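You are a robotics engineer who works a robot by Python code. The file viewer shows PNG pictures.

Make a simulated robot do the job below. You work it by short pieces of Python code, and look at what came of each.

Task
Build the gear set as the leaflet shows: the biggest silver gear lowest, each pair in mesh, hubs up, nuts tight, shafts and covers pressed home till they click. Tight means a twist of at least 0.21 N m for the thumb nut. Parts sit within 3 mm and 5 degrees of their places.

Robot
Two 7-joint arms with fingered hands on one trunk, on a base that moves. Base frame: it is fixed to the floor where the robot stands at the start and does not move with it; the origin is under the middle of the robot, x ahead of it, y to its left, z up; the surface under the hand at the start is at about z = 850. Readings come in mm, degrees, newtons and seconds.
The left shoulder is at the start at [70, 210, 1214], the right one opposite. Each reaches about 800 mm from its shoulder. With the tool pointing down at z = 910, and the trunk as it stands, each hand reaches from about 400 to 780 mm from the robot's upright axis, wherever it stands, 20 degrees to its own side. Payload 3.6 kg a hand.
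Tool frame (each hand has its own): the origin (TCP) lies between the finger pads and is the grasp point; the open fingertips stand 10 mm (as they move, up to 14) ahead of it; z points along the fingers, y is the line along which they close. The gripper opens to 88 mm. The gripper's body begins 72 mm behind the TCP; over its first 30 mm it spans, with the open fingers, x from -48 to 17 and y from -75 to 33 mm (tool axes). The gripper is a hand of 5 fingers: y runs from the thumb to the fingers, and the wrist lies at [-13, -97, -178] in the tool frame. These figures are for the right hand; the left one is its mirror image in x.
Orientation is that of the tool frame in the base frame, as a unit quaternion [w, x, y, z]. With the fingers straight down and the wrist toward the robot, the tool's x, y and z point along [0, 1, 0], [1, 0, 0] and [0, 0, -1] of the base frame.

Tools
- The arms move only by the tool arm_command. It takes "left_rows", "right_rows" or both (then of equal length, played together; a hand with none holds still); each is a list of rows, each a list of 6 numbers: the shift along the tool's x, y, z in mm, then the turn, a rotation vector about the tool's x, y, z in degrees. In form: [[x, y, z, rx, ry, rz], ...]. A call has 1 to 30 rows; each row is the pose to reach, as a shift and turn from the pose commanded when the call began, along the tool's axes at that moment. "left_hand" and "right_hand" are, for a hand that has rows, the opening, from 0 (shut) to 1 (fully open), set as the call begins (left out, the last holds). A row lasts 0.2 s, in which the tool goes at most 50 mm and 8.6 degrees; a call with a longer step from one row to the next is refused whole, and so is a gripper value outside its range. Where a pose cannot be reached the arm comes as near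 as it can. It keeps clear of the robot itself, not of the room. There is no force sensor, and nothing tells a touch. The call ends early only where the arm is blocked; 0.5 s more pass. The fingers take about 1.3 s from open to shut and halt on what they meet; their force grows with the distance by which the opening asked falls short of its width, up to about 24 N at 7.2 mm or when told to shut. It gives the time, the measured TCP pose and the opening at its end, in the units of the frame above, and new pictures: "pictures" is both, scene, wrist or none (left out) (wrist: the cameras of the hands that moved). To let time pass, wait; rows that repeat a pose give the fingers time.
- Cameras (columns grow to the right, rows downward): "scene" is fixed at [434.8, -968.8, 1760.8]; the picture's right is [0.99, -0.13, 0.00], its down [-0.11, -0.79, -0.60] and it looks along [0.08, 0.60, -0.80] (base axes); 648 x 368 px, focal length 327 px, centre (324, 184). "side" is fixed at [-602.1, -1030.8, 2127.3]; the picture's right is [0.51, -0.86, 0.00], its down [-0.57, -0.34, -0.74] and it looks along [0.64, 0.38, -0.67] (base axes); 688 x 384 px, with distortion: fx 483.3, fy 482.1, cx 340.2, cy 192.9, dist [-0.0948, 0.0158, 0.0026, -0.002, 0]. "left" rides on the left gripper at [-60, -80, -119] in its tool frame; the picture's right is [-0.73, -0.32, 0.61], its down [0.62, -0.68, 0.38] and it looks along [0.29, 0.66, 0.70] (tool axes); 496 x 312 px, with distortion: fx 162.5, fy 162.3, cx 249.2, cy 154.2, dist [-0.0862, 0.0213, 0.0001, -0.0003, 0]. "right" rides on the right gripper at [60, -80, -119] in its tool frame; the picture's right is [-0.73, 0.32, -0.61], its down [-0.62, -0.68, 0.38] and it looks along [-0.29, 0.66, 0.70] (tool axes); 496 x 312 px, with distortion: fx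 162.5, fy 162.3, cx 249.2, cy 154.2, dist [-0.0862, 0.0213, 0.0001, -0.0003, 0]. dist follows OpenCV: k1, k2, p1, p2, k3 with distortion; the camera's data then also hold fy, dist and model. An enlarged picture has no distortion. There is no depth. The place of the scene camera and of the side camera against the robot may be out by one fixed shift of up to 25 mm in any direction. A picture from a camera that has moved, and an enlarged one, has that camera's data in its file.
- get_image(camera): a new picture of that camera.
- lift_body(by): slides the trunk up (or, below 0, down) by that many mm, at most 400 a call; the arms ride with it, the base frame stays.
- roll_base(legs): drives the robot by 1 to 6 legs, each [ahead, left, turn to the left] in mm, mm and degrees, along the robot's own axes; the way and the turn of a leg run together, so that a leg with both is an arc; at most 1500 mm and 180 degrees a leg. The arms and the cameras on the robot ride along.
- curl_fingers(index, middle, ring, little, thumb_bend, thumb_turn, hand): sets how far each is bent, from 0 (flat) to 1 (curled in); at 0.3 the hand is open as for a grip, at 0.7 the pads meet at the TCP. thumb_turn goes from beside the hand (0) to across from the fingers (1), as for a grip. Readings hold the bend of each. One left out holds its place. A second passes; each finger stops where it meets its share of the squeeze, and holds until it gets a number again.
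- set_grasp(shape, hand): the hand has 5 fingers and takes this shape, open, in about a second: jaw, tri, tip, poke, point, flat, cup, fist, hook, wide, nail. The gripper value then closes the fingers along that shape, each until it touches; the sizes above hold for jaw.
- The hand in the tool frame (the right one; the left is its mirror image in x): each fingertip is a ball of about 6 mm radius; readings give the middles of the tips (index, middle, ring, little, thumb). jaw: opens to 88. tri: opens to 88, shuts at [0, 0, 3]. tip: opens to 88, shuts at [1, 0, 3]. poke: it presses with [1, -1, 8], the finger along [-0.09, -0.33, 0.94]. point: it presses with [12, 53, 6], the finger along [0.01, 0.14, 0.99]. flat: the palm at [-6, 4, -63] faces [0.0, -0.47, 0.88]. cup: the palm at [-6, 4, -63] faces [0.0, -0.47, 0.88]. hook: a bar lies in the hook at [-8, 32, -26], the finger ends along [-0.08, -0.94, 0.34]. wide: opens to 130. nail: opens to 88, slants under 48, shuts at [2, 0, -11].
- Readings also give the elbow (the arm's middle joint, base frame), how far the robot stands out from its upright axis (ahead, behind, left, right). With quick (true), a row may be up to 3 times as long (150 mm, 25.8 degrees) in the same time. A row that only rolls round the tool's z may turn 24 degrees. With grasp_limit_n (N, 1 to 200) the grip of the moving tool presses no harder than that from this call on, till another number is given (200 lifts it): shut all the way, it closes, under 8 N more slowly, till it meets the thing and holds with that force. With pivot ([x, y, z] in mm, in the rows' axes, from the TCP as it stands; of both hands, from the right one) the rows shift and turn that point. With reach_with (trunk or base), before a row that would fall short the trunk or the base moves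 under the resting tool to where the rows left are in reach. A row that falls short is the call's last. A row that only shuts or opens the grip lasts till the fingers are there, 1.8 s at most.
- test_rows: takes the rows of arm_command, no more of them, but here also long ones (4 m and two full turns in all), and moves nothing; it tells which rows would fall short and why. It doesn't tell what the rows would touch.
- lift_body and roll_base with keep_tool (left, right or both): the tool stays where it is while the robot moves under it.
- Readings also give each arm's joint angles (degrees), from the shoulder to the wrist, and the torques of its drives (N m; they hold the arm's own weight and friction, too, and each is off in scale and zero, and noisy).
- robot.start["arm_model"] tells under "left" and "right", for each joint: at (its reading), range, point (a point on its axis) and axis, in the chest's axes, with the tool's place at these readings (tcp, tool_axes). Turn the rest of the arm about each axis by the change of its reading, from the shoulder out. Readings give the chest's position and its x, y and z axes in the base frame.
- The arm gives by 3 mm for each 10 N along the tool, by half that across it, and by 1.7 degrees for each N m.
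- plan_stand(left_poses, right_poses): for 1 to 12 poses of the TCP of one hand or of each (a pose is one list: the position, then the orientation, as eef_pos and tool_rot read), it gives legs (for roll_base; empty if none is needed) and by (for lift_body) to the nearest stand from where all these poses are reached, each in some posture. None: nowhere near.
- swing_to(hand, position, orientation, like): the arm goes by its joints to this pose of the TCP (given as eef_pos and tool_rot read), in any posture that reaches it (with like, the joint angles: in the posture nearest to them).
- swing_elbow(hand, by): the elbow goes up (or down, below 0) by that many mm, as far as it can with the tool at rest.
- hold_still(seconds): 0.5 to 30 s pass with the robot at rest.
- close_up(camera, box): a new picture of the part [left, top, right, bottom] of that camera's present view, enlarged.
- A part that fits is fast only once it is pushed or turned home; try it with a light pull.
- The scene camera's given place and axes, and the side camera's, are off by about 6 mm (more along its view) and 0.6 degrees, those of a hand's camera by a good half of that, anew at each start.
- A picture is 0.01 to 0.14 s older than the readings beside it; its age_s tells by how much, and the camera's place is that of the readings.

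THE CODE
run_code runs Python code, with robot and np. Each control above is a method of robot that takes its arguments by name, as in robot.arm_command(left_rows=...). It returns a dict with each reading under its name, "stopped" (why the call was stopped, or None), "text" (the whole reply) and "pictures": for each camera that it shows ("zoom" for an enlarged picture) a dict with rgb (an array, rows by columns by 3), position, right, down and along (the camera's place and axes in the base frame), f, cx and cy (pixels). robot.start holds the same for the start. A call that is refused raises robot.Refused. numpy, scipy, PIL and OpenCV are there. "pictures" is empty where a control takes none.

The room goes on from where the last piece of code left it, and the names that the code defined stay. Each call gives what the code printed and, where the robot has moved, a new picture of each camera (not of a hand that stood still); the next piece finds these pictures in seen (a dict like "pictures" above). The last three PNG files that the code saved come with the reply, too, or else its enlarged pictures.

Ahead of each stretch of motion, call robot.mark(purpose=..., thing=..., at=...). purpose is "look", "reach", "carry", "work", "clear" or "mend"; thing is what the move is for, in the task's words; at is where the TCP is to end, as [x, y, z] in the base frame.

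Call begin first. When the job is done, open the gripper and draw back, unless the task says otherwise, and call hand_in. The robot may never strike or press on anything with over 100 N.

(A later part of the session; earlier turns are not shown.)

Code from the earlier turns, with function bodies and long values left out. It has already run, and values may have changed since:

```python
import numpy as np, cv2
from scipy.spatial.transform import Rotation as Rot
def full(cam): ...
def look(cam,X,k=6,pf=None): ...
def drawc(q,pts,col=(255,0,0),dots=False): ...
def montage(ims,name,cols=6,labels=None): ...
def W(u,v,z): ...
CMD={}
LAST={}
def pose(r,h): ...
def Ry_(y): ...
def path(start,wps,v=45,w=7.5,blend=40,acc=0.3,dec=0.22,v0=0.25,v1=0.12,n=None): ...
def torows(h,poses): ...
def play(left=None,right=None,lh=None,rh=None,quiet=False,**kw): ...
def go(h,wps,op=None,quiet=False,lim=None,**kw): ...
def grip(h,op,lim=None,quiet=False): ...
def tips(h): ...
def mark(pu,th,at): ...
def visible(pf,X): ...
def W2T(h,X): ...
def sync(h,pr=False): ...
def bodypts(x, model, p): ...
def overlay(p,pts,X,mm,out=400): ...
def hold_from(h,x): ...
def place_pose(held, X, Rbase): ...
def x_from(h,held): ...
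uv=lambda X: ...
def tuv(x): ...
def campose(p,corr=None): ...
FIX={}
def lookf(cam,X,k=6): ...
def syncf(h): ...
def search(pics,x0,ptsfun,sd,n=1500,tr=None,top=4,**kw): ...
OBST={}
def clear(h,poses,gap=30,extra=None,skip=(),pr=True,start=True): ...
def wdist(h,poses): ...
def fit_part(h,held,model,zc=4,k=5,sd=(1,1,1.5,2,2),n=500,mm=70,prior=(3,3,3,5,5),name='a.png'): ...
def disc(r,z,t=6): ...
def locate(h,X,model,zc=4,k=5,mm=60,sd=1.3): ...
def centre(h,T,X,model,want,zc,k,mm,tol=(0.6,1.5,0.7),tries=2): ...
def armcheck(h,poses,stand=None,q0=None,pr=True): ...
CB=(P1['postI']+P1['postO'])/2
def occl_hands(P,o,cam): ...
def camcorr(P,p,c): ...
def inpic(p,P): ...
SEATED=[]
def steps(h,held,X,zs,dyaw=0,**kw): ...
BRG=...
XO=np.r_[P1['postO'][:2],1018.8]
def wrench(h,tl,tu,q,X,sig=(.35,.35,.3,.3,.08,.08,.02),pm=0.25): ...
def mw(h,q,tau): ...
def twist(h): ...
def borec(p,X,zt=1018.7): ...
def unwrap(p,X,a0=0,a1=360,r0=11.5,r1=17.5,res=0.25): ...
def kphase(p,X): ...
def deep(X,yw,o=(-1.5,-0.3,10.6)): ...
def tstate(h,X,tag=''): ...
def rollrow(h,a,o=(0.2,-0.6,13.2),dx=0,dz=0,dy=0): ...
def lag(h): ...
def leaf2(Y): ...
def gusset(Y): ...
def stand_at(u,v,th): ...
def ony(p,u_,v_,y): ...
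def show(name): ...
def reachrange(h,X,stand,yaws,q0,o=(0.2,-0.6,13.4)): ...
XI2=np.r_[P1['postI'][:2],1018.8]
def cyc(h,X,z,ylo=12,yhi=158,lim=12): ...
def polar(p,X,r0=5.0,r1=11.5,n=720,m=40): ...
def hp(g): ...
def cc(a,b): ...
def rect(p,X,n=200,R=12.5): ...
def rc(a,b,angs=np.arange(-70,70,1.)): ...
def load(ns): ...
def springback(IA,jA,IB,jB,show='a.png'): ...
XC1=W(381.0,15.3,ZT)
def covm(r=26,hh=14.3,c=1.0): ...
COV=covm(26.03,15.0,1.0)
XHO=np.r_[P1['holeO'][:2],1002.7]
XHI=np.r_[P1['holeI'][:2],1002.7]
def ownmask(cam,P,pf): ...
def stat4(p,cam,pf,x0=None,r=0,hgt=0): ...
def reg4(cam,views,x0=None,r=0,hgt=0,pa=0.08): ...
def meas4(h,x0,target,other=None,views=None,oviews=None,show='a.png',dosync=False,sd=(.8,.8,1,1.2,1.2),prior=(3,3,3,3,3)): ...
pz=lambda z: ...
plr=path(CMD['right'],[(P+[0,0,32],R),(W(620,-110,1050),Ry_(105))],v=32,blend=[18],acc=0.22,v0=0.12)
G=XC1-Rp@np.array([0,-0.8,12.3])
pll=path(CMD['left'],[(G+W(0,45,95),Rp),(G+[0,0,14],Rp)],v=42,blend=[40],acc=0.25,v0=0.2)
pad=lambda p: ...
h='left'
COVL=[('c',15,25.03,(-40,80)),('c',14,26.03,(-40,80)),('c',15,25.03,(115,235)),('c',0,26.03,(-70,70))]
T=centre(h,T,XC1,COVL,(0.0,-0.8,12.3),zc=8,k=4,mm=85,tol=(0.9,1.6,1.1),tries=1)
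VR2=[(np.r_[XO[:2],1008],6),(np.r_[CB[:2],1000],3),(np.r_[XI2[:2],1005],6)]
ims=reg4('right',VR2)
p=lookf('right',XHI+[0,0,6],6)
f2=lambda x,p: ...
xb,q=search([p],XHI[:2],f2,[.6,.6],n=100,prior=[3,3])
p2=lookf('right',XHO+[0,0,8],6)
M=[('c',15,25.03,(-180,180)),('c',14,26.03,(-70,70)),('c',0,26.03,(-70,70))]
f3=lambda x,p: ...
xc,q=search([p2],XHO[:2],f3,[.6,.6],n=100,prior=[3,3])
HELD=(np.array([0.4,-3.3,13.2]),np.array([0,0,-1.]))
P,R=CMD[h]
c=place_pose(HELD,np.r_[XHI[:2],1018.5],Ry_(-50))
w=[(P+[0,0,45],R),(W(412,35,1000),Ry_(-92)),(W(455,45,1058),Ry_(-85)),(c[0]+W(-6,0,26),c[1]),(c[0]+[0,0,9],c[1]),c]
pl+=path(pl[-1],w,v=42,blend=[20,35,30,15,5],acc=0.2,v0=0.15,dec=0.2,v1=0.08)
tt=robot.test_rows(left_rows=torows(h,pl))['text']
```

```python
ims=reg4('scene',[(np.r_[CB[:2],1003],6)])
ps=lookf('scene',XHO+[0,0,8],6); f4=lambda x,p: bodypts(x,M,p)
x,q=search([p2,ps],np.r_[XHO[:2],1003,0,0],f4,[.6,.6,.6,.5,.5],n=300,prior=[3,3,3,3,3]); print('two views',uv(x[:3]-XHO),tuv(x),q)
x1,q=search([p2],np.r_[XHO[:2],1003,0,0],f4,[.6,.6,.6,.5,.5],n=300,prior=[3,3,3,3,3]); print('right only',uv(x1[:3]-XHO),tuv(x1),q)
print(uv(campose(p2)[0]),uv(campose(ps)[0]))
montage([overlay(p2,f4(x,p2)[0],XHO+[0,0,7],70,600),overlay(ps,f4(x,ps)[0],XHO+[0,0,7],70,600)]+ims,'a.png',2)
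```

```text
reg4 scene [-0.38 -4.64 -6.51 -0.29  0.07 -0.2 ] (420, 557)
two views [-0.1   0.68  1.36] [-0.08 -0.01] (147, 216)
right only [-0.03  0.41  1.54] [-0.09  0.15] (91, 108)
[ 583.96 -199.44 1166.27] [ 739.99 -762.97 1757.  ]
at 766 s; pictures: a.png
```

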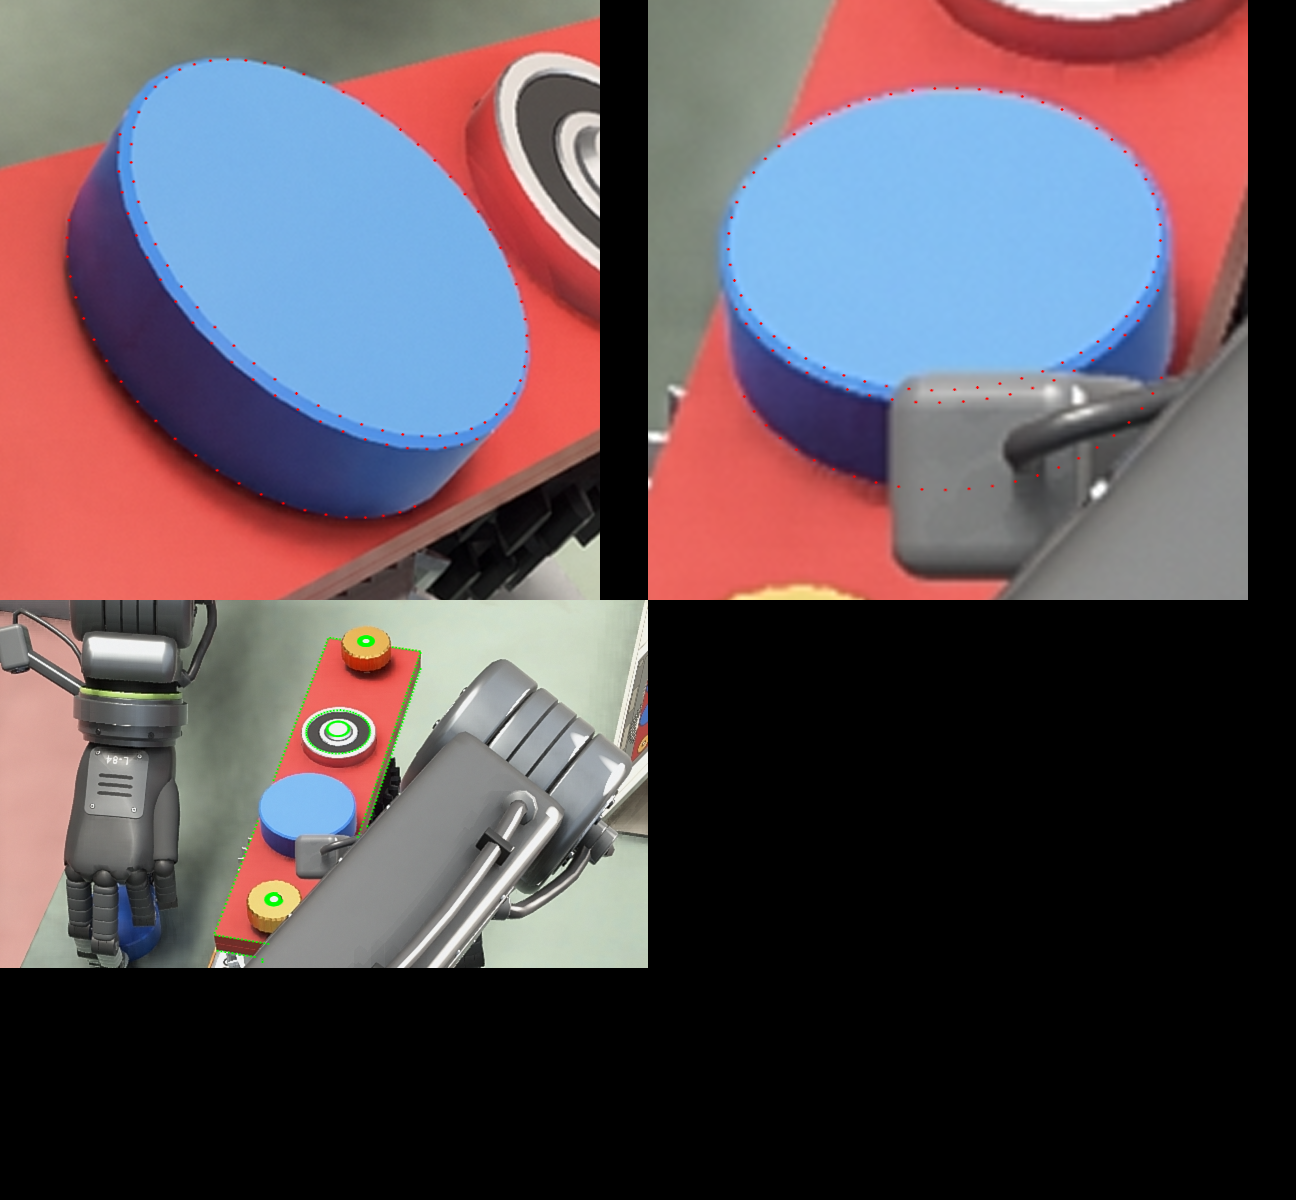

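```python
mark('carry','second blue cover onto the input bearing',c[0]); play(left=pl); sync(h,1); print(tips(h)[[0,1,4]].tolist())
COV=COVL
VL2=[(np.r_[XO[:2],1008],4),(np.r_[XI2[:2],1008],3),(np.r_[CB[:2],1000],1.5)]
x,H=meas4(h,x_from(h,HELD),XHI,'right',VL2,VR2,dosync=True)
```

```text
left t 769.5 uvz [ 518.6    48.61 1032.4 ] yaw -50.00 tilt [0.09 0.31] | meas-cmd [-1.61  1.03  0.7 ] [ 0.31 -0.09 -0.  ] gap 44.0 q [ 109   41 -118  128   76  -35   24] 
  read-cam [-0.22  0.48 -0.03] [ 0.06 -0.17 -0.08]
[[-7.5, 25.9, 2.9], [6.8, 25.5, 3.0], [0.1, -31.2, 2.8]]
  reg4 left [-0.09 -0.89 -0.55 -0.04 -0.04 -0.01] (464, 845)
  reg4 right [ 1.45  0.44 -0.75 -0.21 -0.23 -0.22] (579, 616)
off [-0.68 -0.75] z 1021.88 tilt [-1.73 -0.41] (80, 87)
held [ 0.61 -2.04 11.37] [-1.46 -0.99]
at 769 s; pictures: scene, left, side, a.png
```

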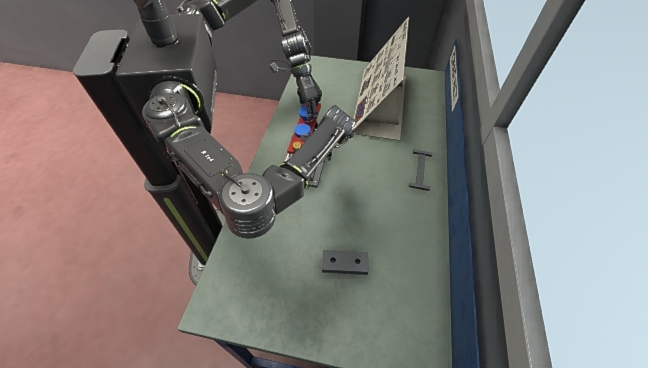

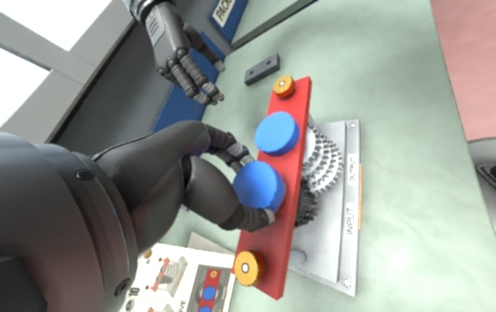

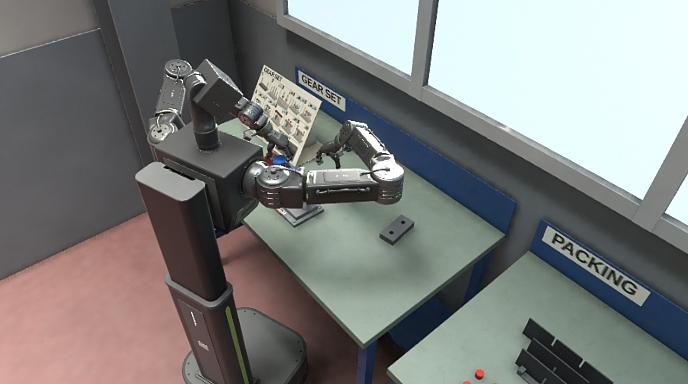

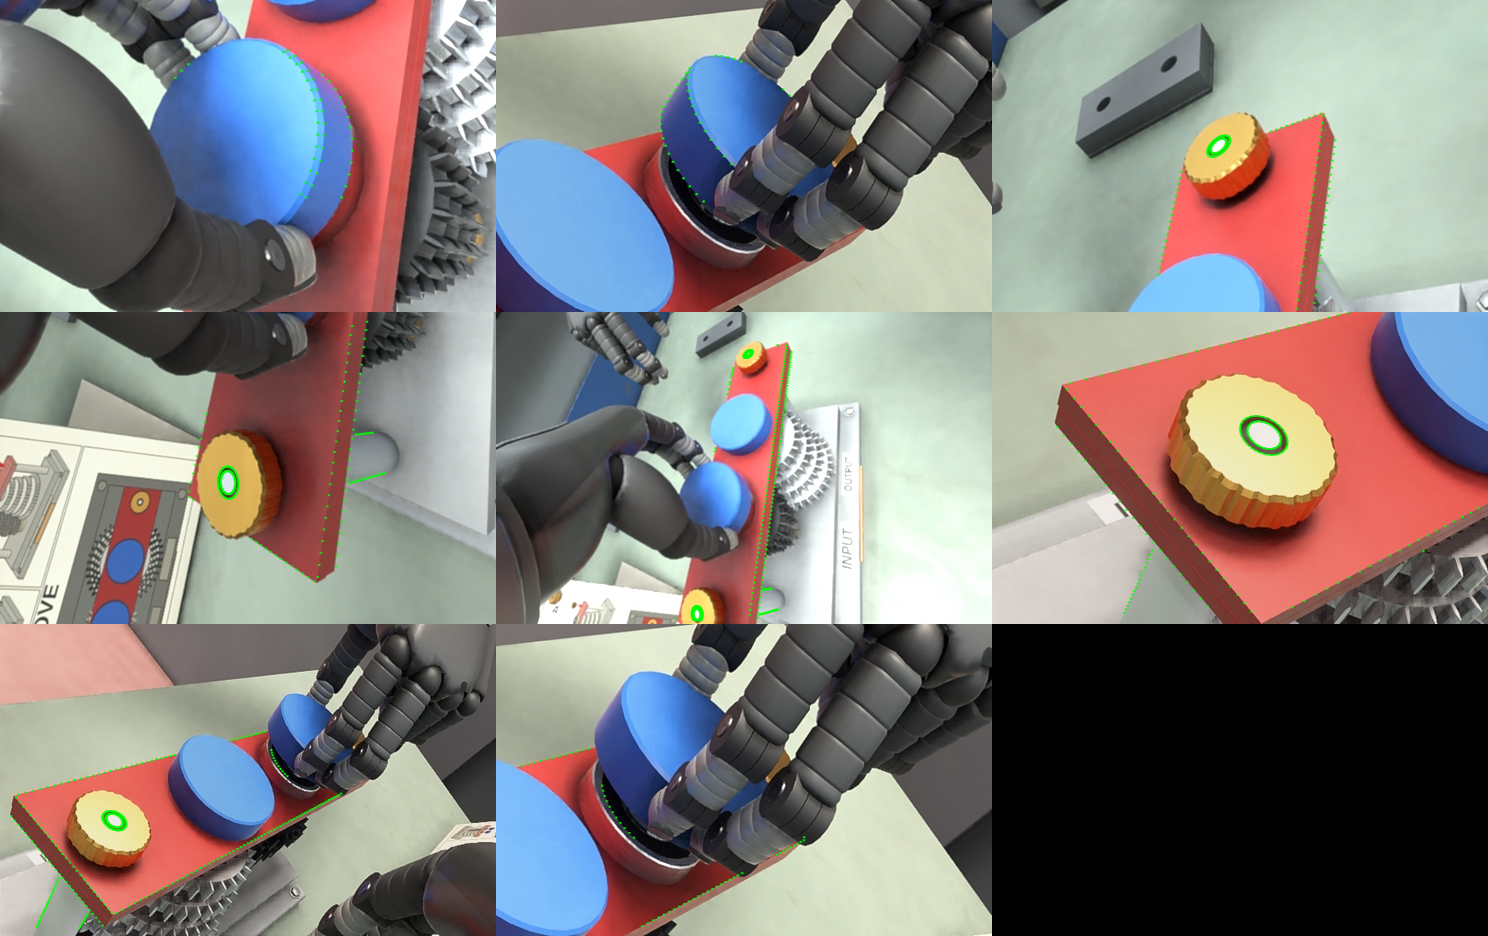

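```python
def reg4(cam,views,x0=None,r=0,hgt=0,pa=0.12,n=500):
    pf=full(cam); pics=[]
    for X,k in views:
        if not visible(pf,X): continue
        p=look(cam,X,k,pf); p['sp'],p['st']=stat4(p,cam,pf,x0,r,hgt)
        if len(p['sp'])>3: pics.append(p)
    o,Rc=campose(pf); d=Rc.T@(np.r_[CB[:2],1003]-o)
    tr=lambda e: np.r_[e[:3]-np.cross(np.radians(e[3:]),d),e[3:]]
    c,q=search(pics,np.zeros(6),lambda c,p:(camcorr(p['sp'],p,c),p['st']),[1.2,1.2,1.2,.15,.15,.15],n=n,top=4,tr=tr,prior=[1.2,1.2,1.2,pa,pa,pa])
    FIX[cam]=(c,tuple(pf['position'])); print('  reg4',cam,c,q)
    return [drawc(dict(p,rgb=p['rgb'].copy()),camcorr(p['sp'],p,c),(0,255,0),dots=0.45) for p in pics]
ims=reg4('left',VL2,x,26,15)
def covstate(X,cams,show='b.png'):
    pics=[lookf(c,X+[0,0,8],6 if c!='left' else 5) for c in cams]
    for p in pics:
        bp=bodypts(np.r_[X[:2],1003,0,0],M,p)[0]; o,_=campose(p); p['bm']=inpic(p,bp)&~occl_hands(bp,o,p['cam'])
        if p['cam'] in('left','right'): p['bm']&=~ownmask(p['cam'],bp,full(p['cam']))
    f=lambda x,p:[a[p['bm']] for a in bodypts(x,M,p)[:2]]
    x,q=search(pics,np.r_[X[:2],1003.3,0,0],f,[.6,.6,.7,.4,.4],n=400,prior=[3,3,3,2,2]); print('cover',uv(x[:3]-X),'tilt',tuv(x),q)
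    if show: montage([overlay(p,f(x,p)[0],X+[0,0,7],70,500) for p in pics],show,3)
    return x
xo=covstate(XHO,('left','right')); montage(ims,'a.png',3)
```

```text
reg4 left [ 0.23 -0.82 -0.59 -0.01 -0.14  0.02] (470, 847)
cover [-0.03  0.46  1.51] tilt [-0.06  0.12] (176, 216)
at 769 s; pictures: b.png, a.png
```

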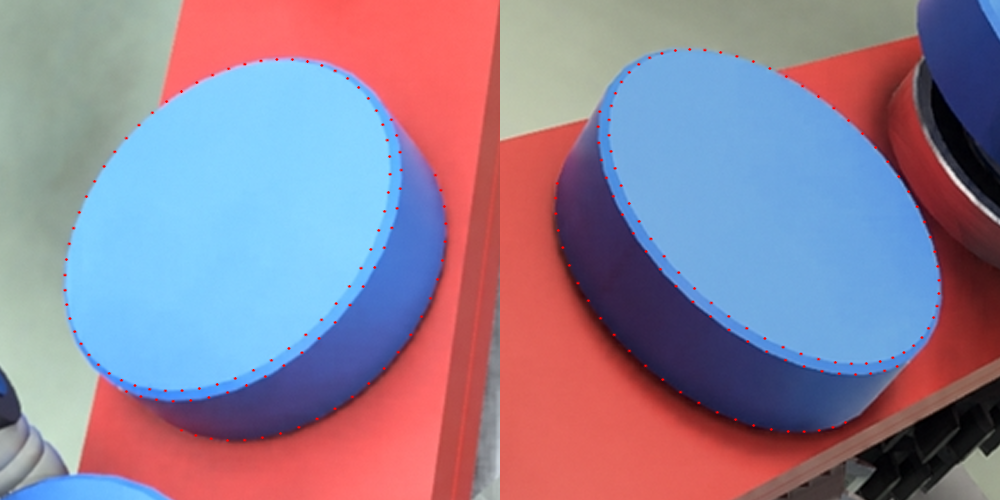

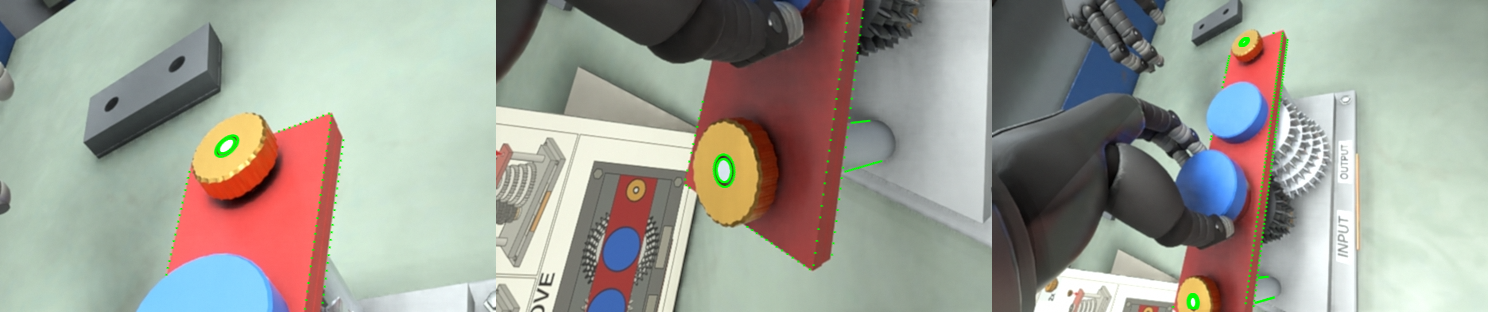

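```python
XT=XHI+W(0.2,0.15,0); syncf(h); HELD=hold_from(h,x)
P,R=CMD[h]; c=place_pose(HELD,np.r_[XT[:2],1013.8],R)
play(left=[(P+(c[0]-P)*np.array([a,a,b]),Rot.from_matrix([R,c[1]]).mean([1-a,a]).as_matrix()) for a,b in((.5,.25),(1,.7),(1,1))])
x,H=meas4(h,x_from(h,HELD),XT,'right',VL2,VR2,dosync=True)
```

```text
left t 770.5 uvz [ 521.12   49.29 1024.7 ] yaw -50.01 tilt [-1.63 -0.14] | meas-cmd [ 1.36  0.68 -0.43] [ 0.04 -0.01 -0.12] gap 44.0 q [ 108   40 -118  126   79  -34   21] 
  reg4 left [ 0.18 -1.53 -1.26 -0.12 -0.13  0.12] (458, 790)
  reg4 right [ 1.33  0.7  -0.71 -0.14 -0.2  -0.14] (559, 582)
off [0.31 0.33] z 1013.35 tilt [-0.34  0.06] (75, 85)
held [ 0.64 -2.06 11.19] [-1.58 -1.12]
at 770 s; pictures: scene, left, side, a.png
```

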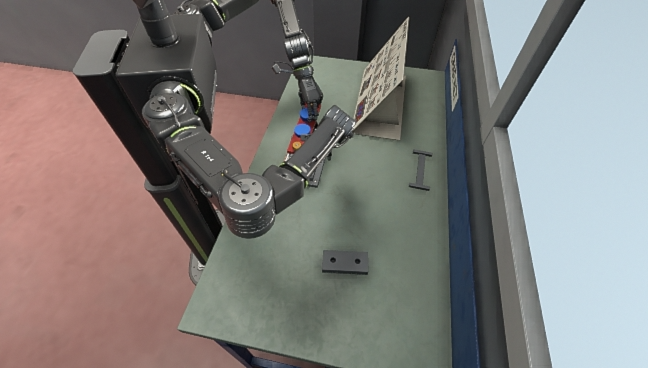

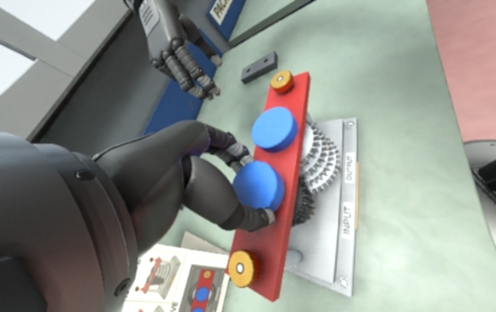

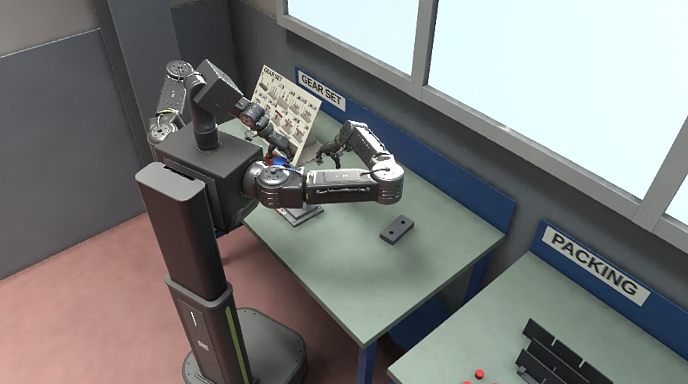

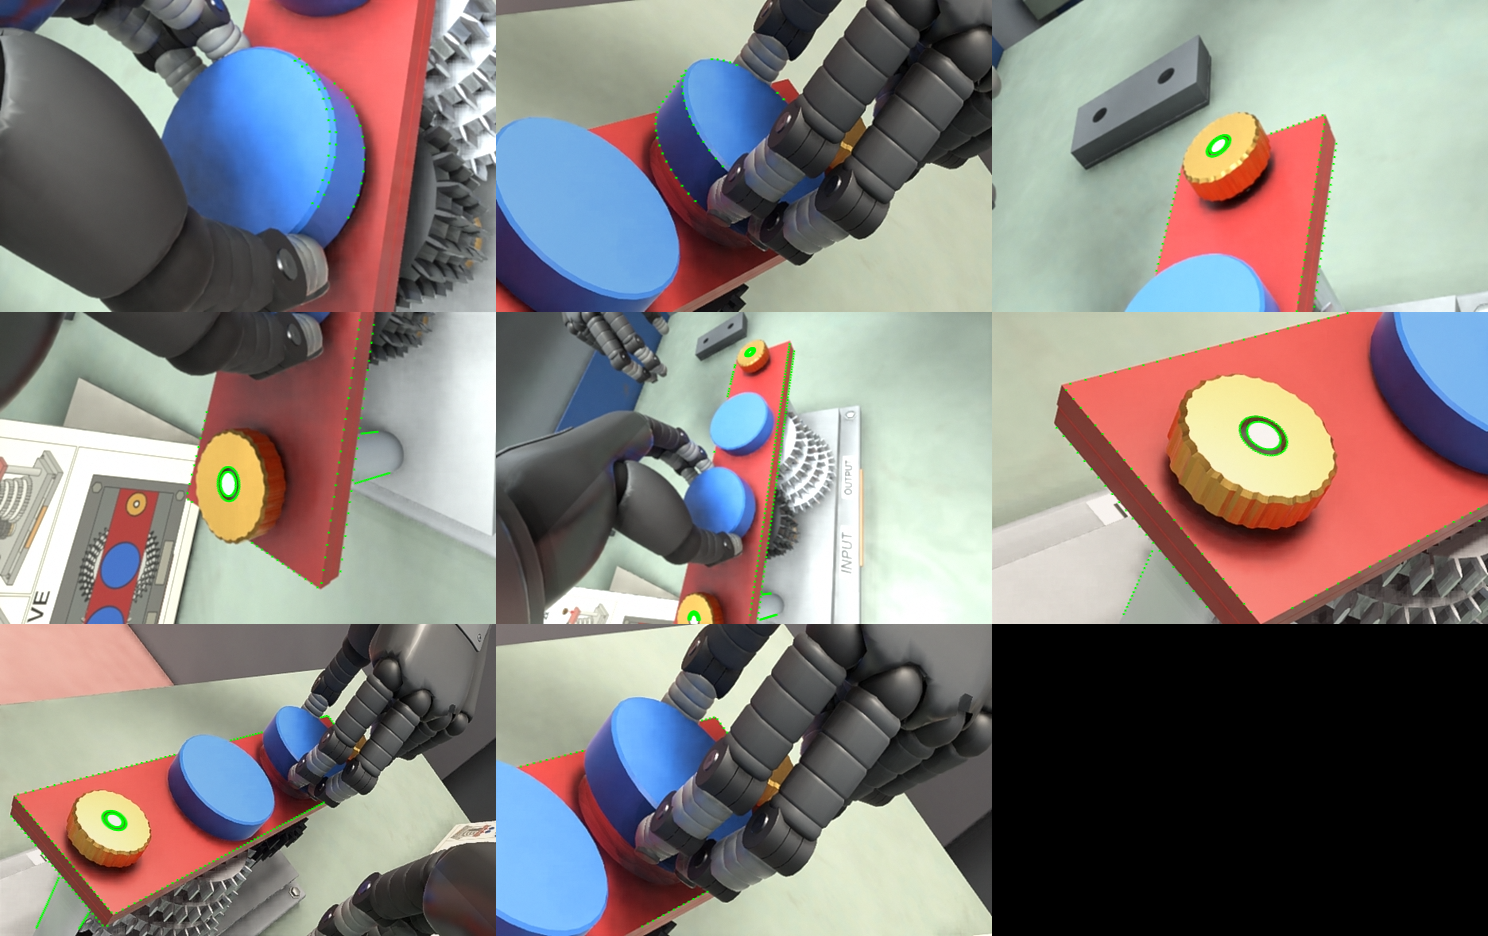

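```python
HELD=H; tq0=LAST['left_joint torques']
steps(h,HELD,XT,[1012.5,1011,1009.3,1007.5,1006,1005]); print(tq0)
x=meas4(h,x_from(h,HELD),XT,'right',VL2,VR2); print(hold_from(h,x)[0])
```

```text
left t 771.9 uvz [ 519.4    49.63 1014.8 ] yaw -50.01 tilt [-1.63 -0.14] | meas-cmd [-0.41  1.07 -1.36] [ 0.02 -0.29 -0.11] gap 43.9 q [ 106   40 -118  126   77  -34   23] 
  read-cam [-1.03  0.36  0.05] [ 0.18 -0.11 -0.08]
[[-7.5, 25.9, 2.9], [6.8, 25.5, 3.0], [0.1, -31.2, 2.8]] [10.65, 0.25, 3.65, -1.17, -0.17, 0.48, 0.09]
[10.49, 0.32, 3.8, -1.4, -0.2, 0.37, 0.09]
  reg4 left [ 0.85 -1.33 -0.93 -0.09 -0.1   0.08] (418, 712)
  reg4 right [ 1.26  0.74 -0.86 -0.14 -0.17 -0.17] (537, 571)
off [-0.36 -0.09] z 1004.40 tilt [-0.36 -0.05] (70, 83)
[-0.67 -2.15 10.4 ]
at 772 s; pictures: scene, left, side, a.png
```

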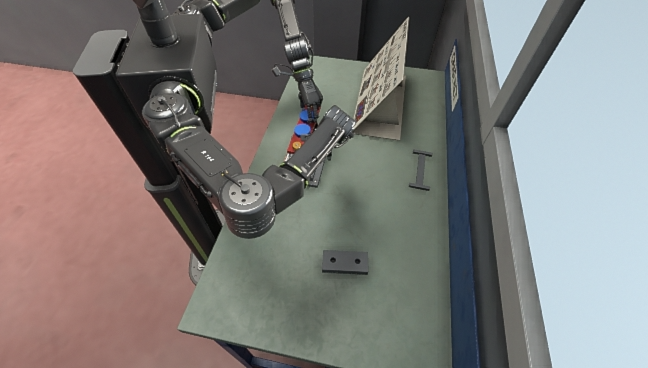

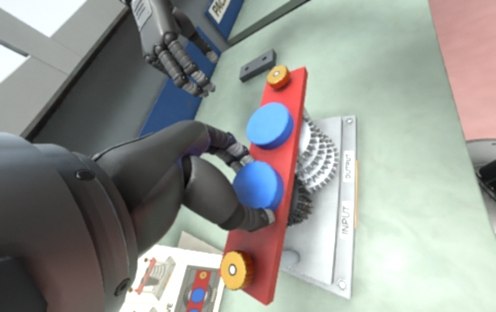

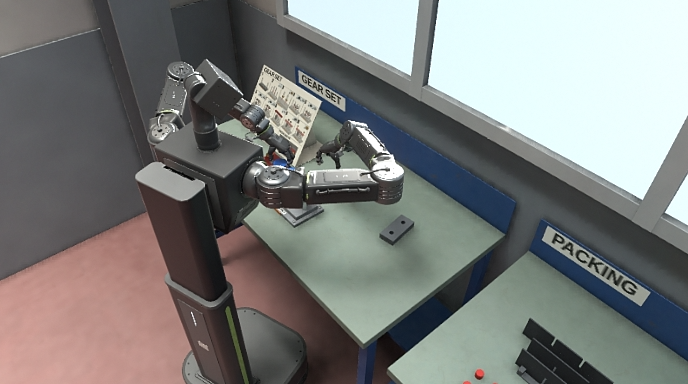

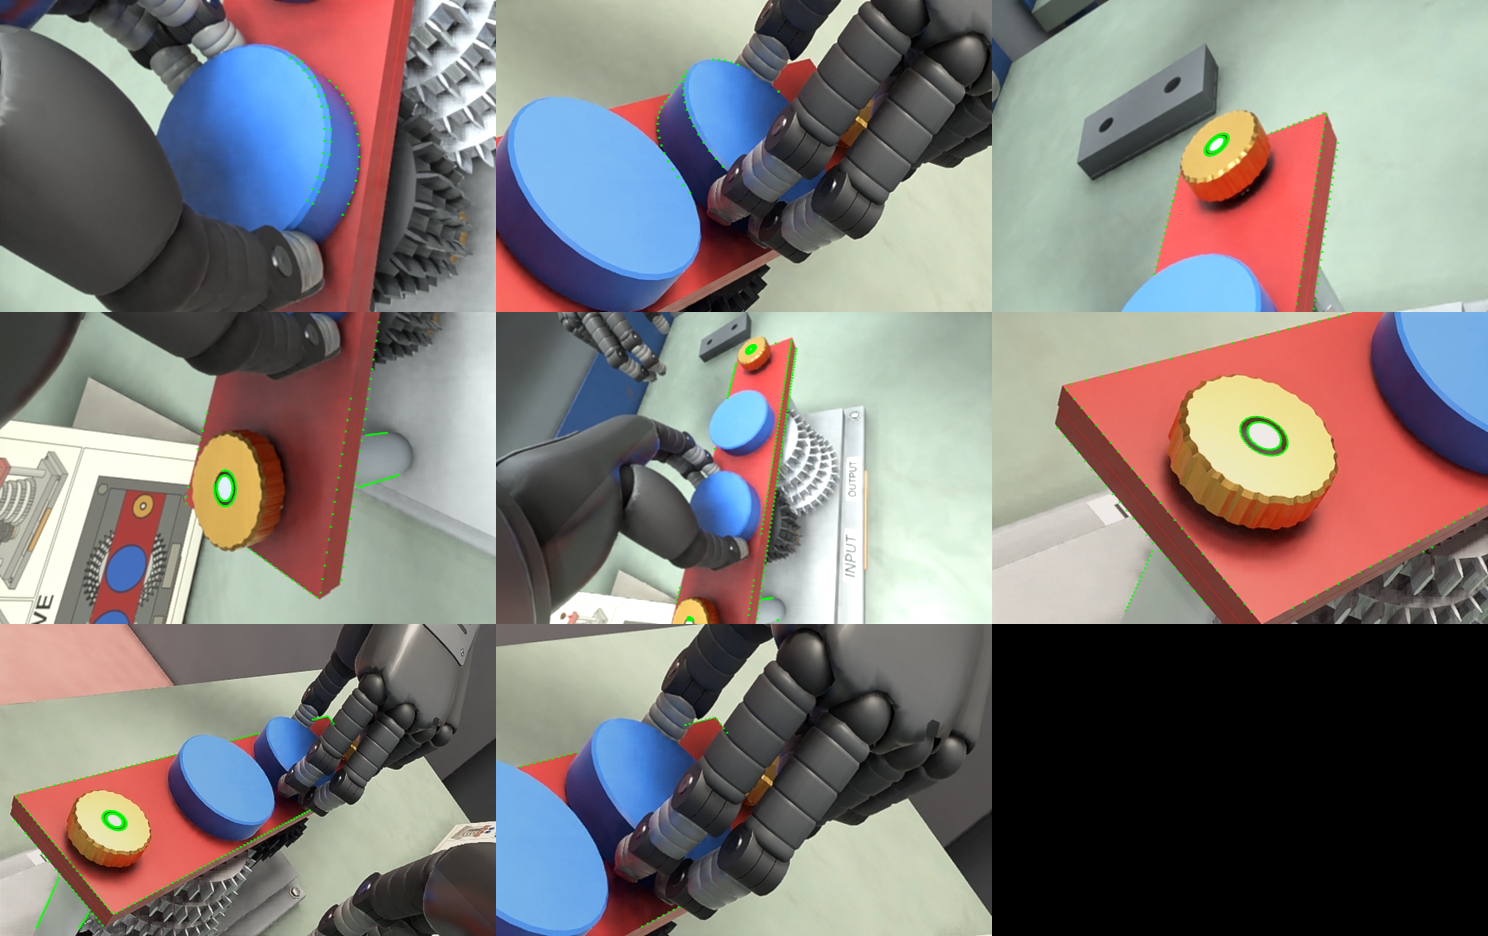

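```python
P,R=CMD[h]; R2=Ry_(-50); top=np.r_[XT[:2],1034.0]-R2@np.array([0,-0.3,0])
mark('work','press the second blue cover home',np.r_[XHI[:2],1027])
grip(h,0.68,quiet=True); print(tips(h)[[0,1,4]].tolist())
play(left=path(CMD[h],[(P+[0,0,11],R),(top,R2)],v=10,blend=5))
def both():
    reg4('left',VL2); reg4('right',VR2); 
SEATED.append((np.r_[XHI[:2],1002.7],26,1002.7,1019,None)); OBST['covI']=('cyl',XHI.copy(),26,1019)
both(); xi0=covstate(XHI,('left','right'),'a.png'); xo0=covstate(XHO,('left','right')); syncf(h)
```

```text
[[-8.0, 35.0, 2.4], [8.1, 35.4, 3.6], [0.1, -36.7, 2.6]]
left t 775.3 uvz [ 518.71   49.18 1034.4 ] yaw -50.00 tilt [-0.27  0.24] | meas-cmd [-0.07 -1.1   0.4 ] [ 0.24  0.27 -0.  ] gap 59.7 q [ 109   41 -118  128   77  -34   23] 
  reg4 left [-0.49 -0.37  0.41 -0.04 -0.11  0.07] (465, 857)
  reg4 right [ 1.16  0.8  -0.79 -0.13 -0.16 -0.15] (575, 598)
cover [-0.11 -0.17  1.44] tilt [0.24 0.42] (111, 133)
cover [-0.08  0.55  1.56] tilt [0.02 0.04] (174, 216)
at 775 s; pictures: scene, left, side, a.png, b.png
```

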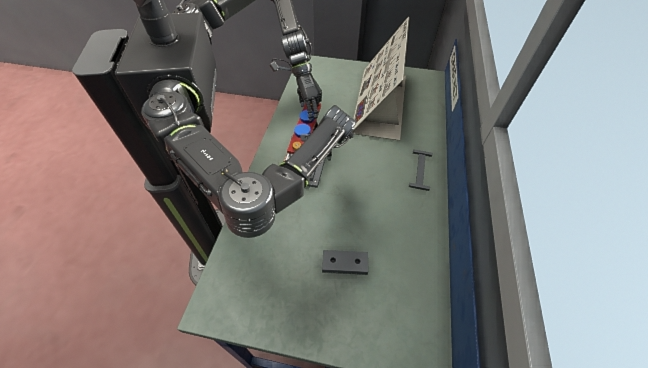

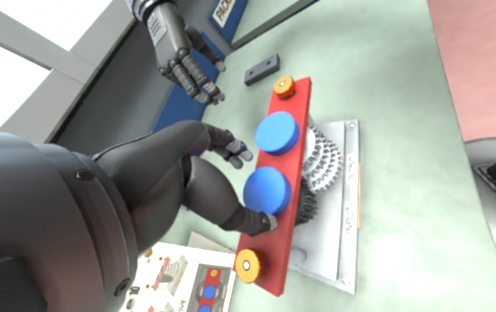

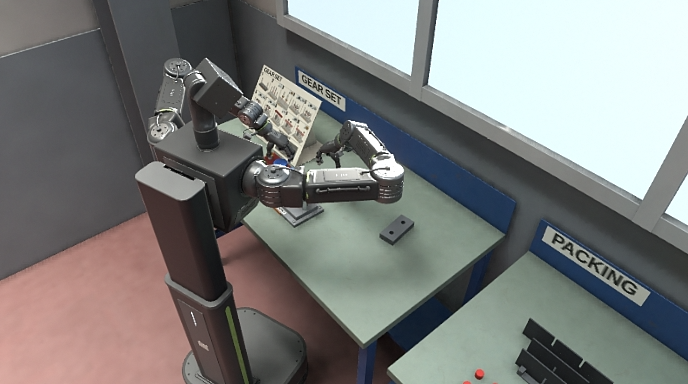

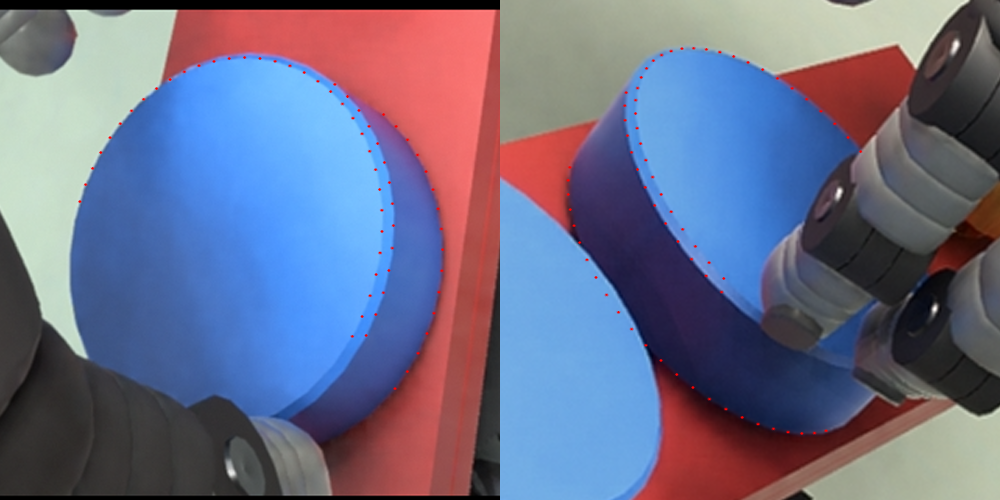

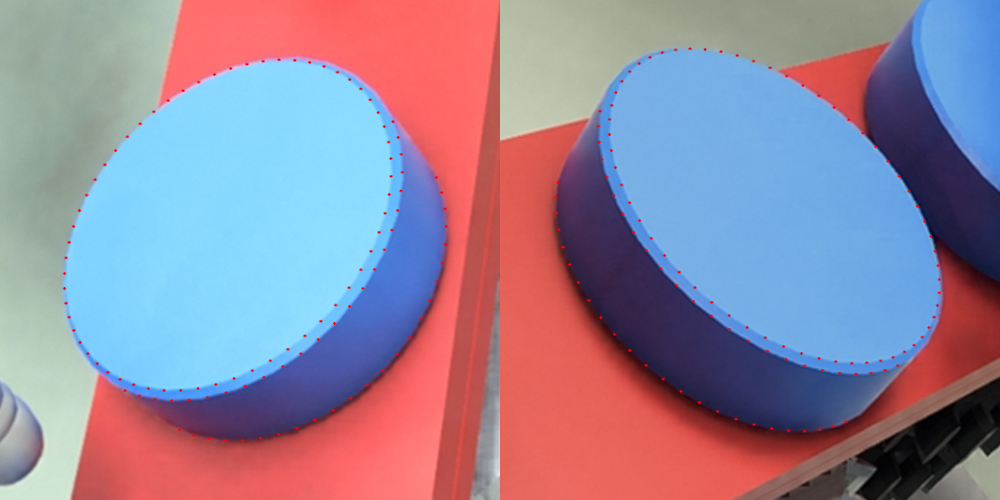

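```python
def presscov(h,X,zlow=1014.0,op=0.72):
    R2=CMD[h][1]; pz=lambda z:(np.r_[X[:2],z]-R2@np.array([0,-0.3,0]),R2)
    grip(h,0,lim=200,quiet=True); tu=np.array(LAST[h+'_joint torques']); print(tips(h)[[0,1,4]].tolist())
    play(**{h:[pz(z) for z in(1032,1029,1026,1023,1020,1017,zlow+1,zlow)]},quiet=True); lag(h); print(tips(h)[[0,1,4]].tolist())
    w=wrench(h,LAST[h+'_joint torques'],tu,LAST[h+'_joint angles'],np.r_[X[:2],1018]); return pz,w
pz,w=presscov(h,XHI); both(); x=covstate(XHI,('left','right'),'a.png')
```

```text
[[-7.8, 1.8, 2.5], [7.8, 0.3, 2.5], [0.2, -2.8, 2.2]]
    meas-cmd [ -0.9   1.3 -10.2] [-0.4   0.3   0.17]
[[-7.3, -2.2, 3.2], [7.9, -0.2, 2.2], [-0.1, 0.7, 1.0]]
F [ -0.42  -2.47 -27.92] M [ 0.13 -0.   -0.02] sd Mz 0.113 resid [ 0.06  0.12 -0.13  0.02 -0.    0.02 -0.  ] J7 [-0.03 -0.02  0.01 -0.22  0.57  0.8 ]
  reg4 left [ 0.91 -1.01 -0.04 -0.07 -0.09  0.04] (486, 827)
  reg4 right [ 1.81 -0.25 -1.12 -0.12 -0.2  -0.14] (645, 671)
cover [0.28 0.12 0.21] tilt [-0.05  0.32] (115, 138)
at 780 s; pictures: scene, left, side, a.png
```

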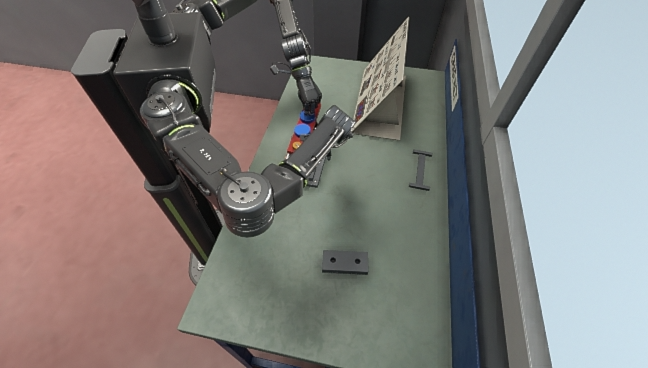

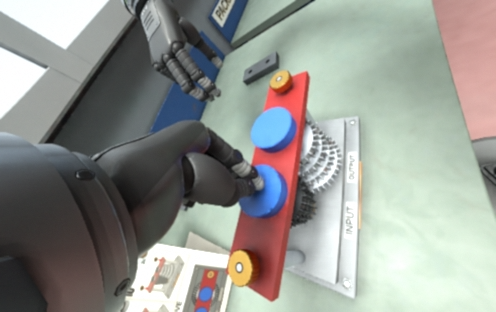

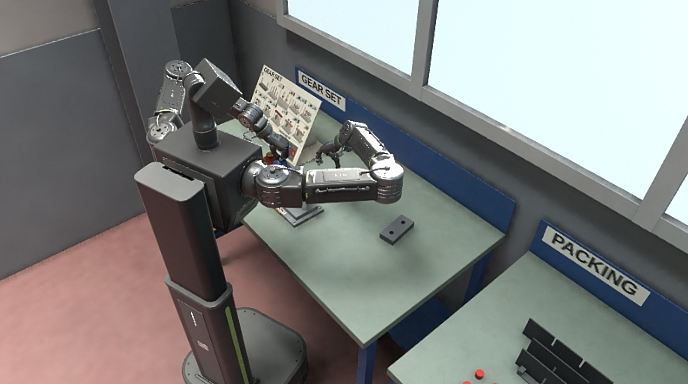

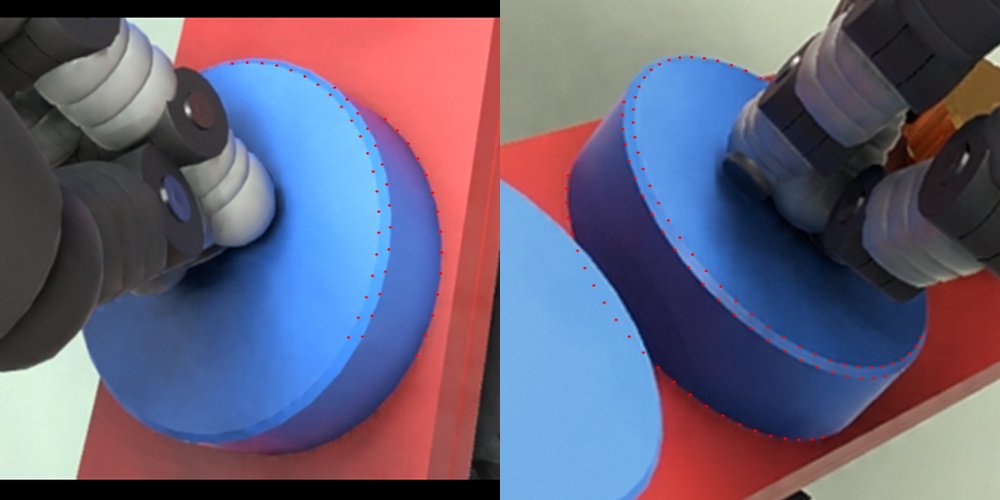

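```python
play(left=[pz(z) for z in(1017,1023,1029,1032)],quiet=True); grip(h,0.68); print(tips(h)[[0,1,4]].tolist())
both(); x=covstate(XHI,('left','right'),'a.png'); syncf(h); print(W2T(h,x[:3]))
```

```text
left t 782.6 uvz [ 519.78   49.77 1032.  ] yaw -50.12 tilt [-0.21  0.14] | meas-cmd [ 1.19 -0.37  0.  ] [ 0.01 -0.01 -0.17] gap 57.5 q [ 108   41 -118  128   77  -34   23] 
[[-7.4, 35.7, 2.9], [6.7, 36.1, 3.1], [0.2, -36.5, 1.1]]
  reg4 left [-0.52 -1.13 -0.9  -0.16 -0.    0.09] (486, 837)
  reg4 right [ 1.99 -0.08 -1.3  -0.04 -0.2  -0.1 ] (581, 602)
cover [0.19 0.12 0.35] tilt [0.02 0.26] (111, 132)
[ 0.04 -0.56 28.48]
at 783 s; pictures: scene, left, side, a.png
```

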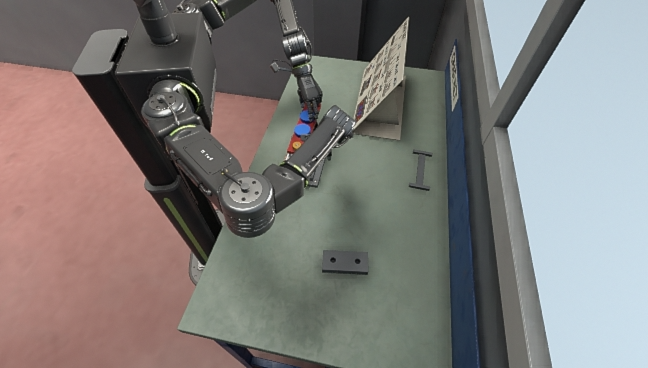

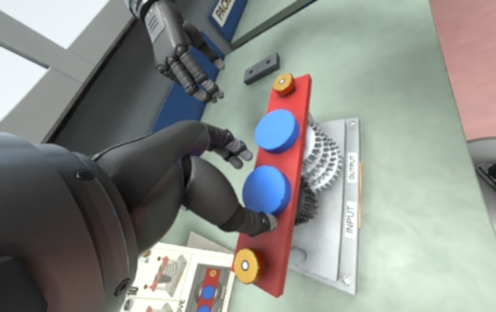

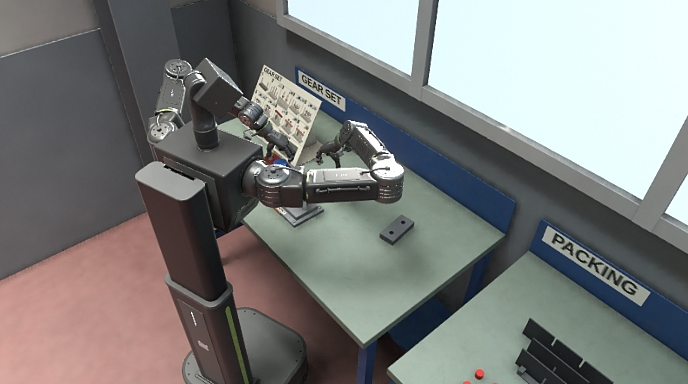

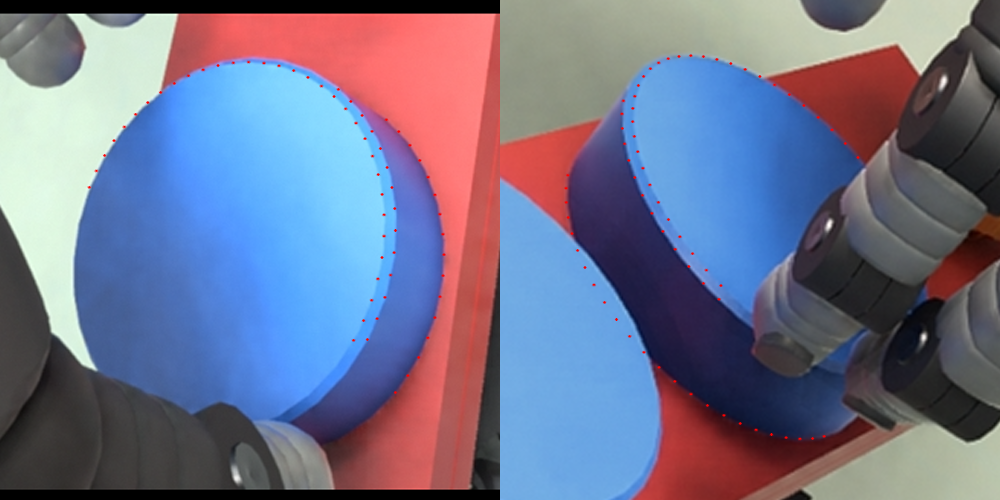

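```python
def lightpull(h,x,X,lim=2.5):
    R2=CMD[h][1]; G=x[:3]-R2@np.array([0,-0.8,12.6]); mark('work','check the blue cover with a light pull',G)
    go(h,[(G,R2)],v=8,quiet=True); print('in tool',W2T(h,x[:3])); grip(h,0,lim=lim,quiet=True); print(LAST[h+'_finger_gap'],tips(h)[[0,1,4]].tolist()); tu=np.array(LAST[h+'_joint torques']); z0=pose(LAST,h)[0][2]
    assert LAST[h+'_finger_gap']<52, 'not closed yet'
    play(**{h:[(G+[0,0,z],R2) for z in(1,2.2)]},quiet=True); print('hand rose',pose(LAST,h)[0][2]-z0,tips(h)[[0,1,4]].tolist())
    wrench(h,LAST[h+'_joint torques'],tu,LAST[h+'_joint angles'],np.r_[X[:2],1010])
lightpull(h,x,XHI); both(); x=covstate(XHI,('left','right'),'a.png')
```

```text
in tool [-0.39  0.04 13.15]
47.2 [[-8.4, 29.2, 3.0], [7.0, 29.4, 4.2], [0.3, -30.6, 2.4]]
hand rose 0.6000000000000227 [[-8.4, 29.2, 3.0], [6.6, 28.5, 4.5], [0.3, -30.6, 2.4]]
F [-0.85  1.69  3.14] M [-0.   -0.07  0.05] sd Mz 0.112 resid [ 0.14 -0.07 -0.1  -0.07  0.02  0.01 -0.  ] J7 [-0.03 -0.02  0.01 -0.21  0.56  0.8 ]
  reg4 left [ 0.72  0.33  0.95  0.03 -0.08 -0.05] (416, 730)
  reg4 right [ 2.37 -0.44 -1.27 -0.1  -0.27 -0.22] (548, 572)
cover [0.31 0.27 0.21] tilt [-0.2   0.06] (83, 99)
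at 786 s; pictures: scene, left, side, a.png
```

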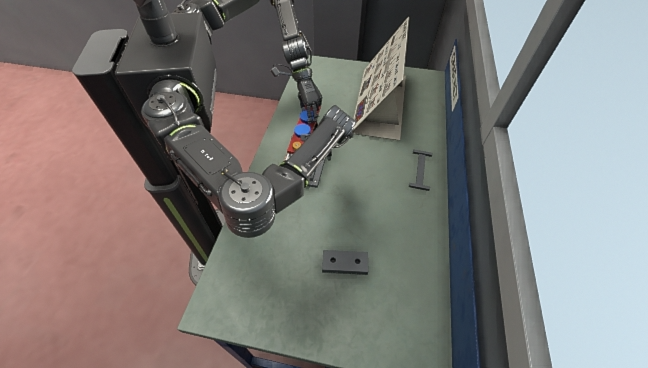

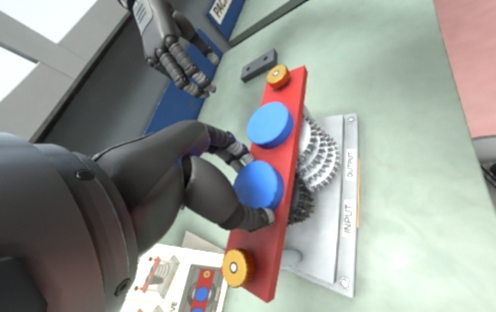

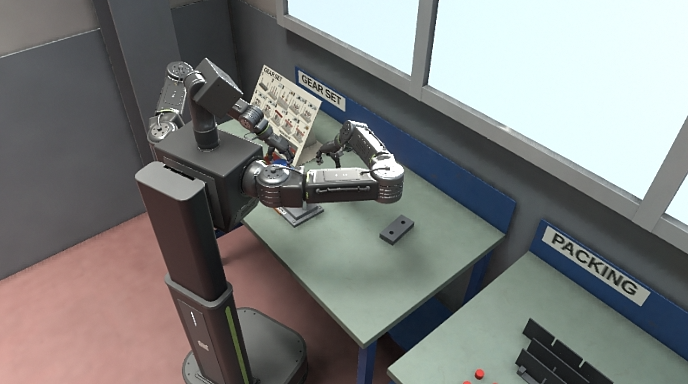

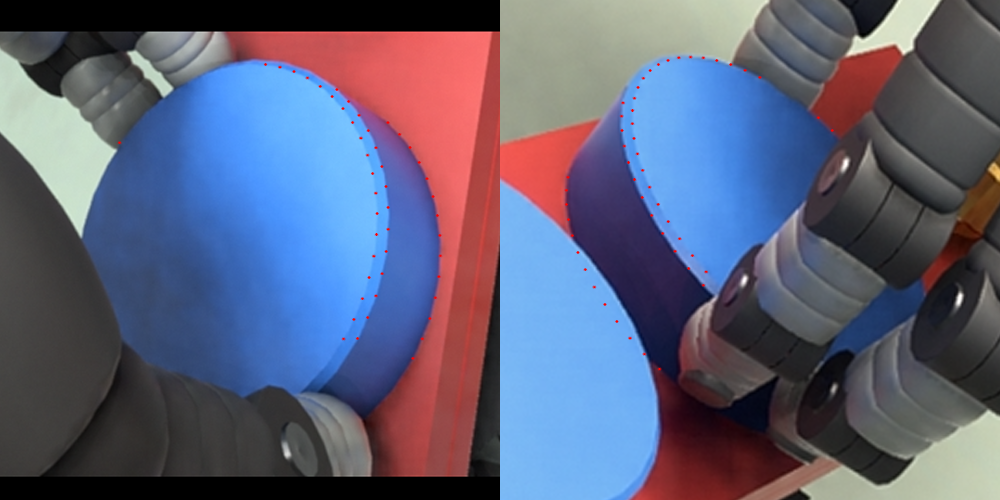

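```python
P,R=CMD[h]; mark('clear','second blue cover',P+[0,0,22])
play(left=[(P-[0,0,2.2],R)],quiet=True); grip(h,0.70,quiet=True); print(tips(h)[[0,1,4]].tolist()); sync(h)
P,R=CMD[h]; R2=Ry_(-48); G=xo0[:3]-R2@np.array([0,-1.2,12.3])
pl=path(CMD[h],[(P+[0,0,27],R),(G+[0,0,26],R2),(G+[0,0,16],R2)],v=22,blend=[6,6],acc=0.25,v0=0.2)
o=clear(h,pl[1:],61,skip=('table',),start=False); tt=robot.test_rows(left_rows=torows(h,pl+[(G,R2)]))['text']; print(len(pl),tt[:150]); print([uv(p).round().tolist() for p,_ in pl])
```

```text
[[-8.2, 36.5, 3.0], [6.5, 37.4, 4.3], [-0.1, -37.3, 3.2]]
clear: [('covI', (7.4, 0, [0, -38, 2])), ('covO', (10.4, 0, [-7, 38, 3])), ('brgI', (16.7, 0, [0, -38, 2])), ('brgO', (18.6, 0, [-7, 38, 3])), ('bridge', (18.7, 0, [-7, 38, 3]))]
9 every row is in reach
left fingertips at the last pose, as now bent (base frame): [[490.0, -228.0, 1014.0], [504.0, -222.0, 1013.0], [500.0, -177.0, 1
[[519.0, 49.0, 1019.0], [519.0, 49.0, 1027.0], [519.0, 46.0, 1040.0], [519.0, 28.0, 1042.0], [519.0, 8.0, 1042.0], [519.0, -7.0, 1042.0], [519.0, -17.0, 1040.0], [519.0, -20.0, 1035.0], [519.0, -20.0, 1033.0]]
at 788 s; pictures: scene, left, side
```

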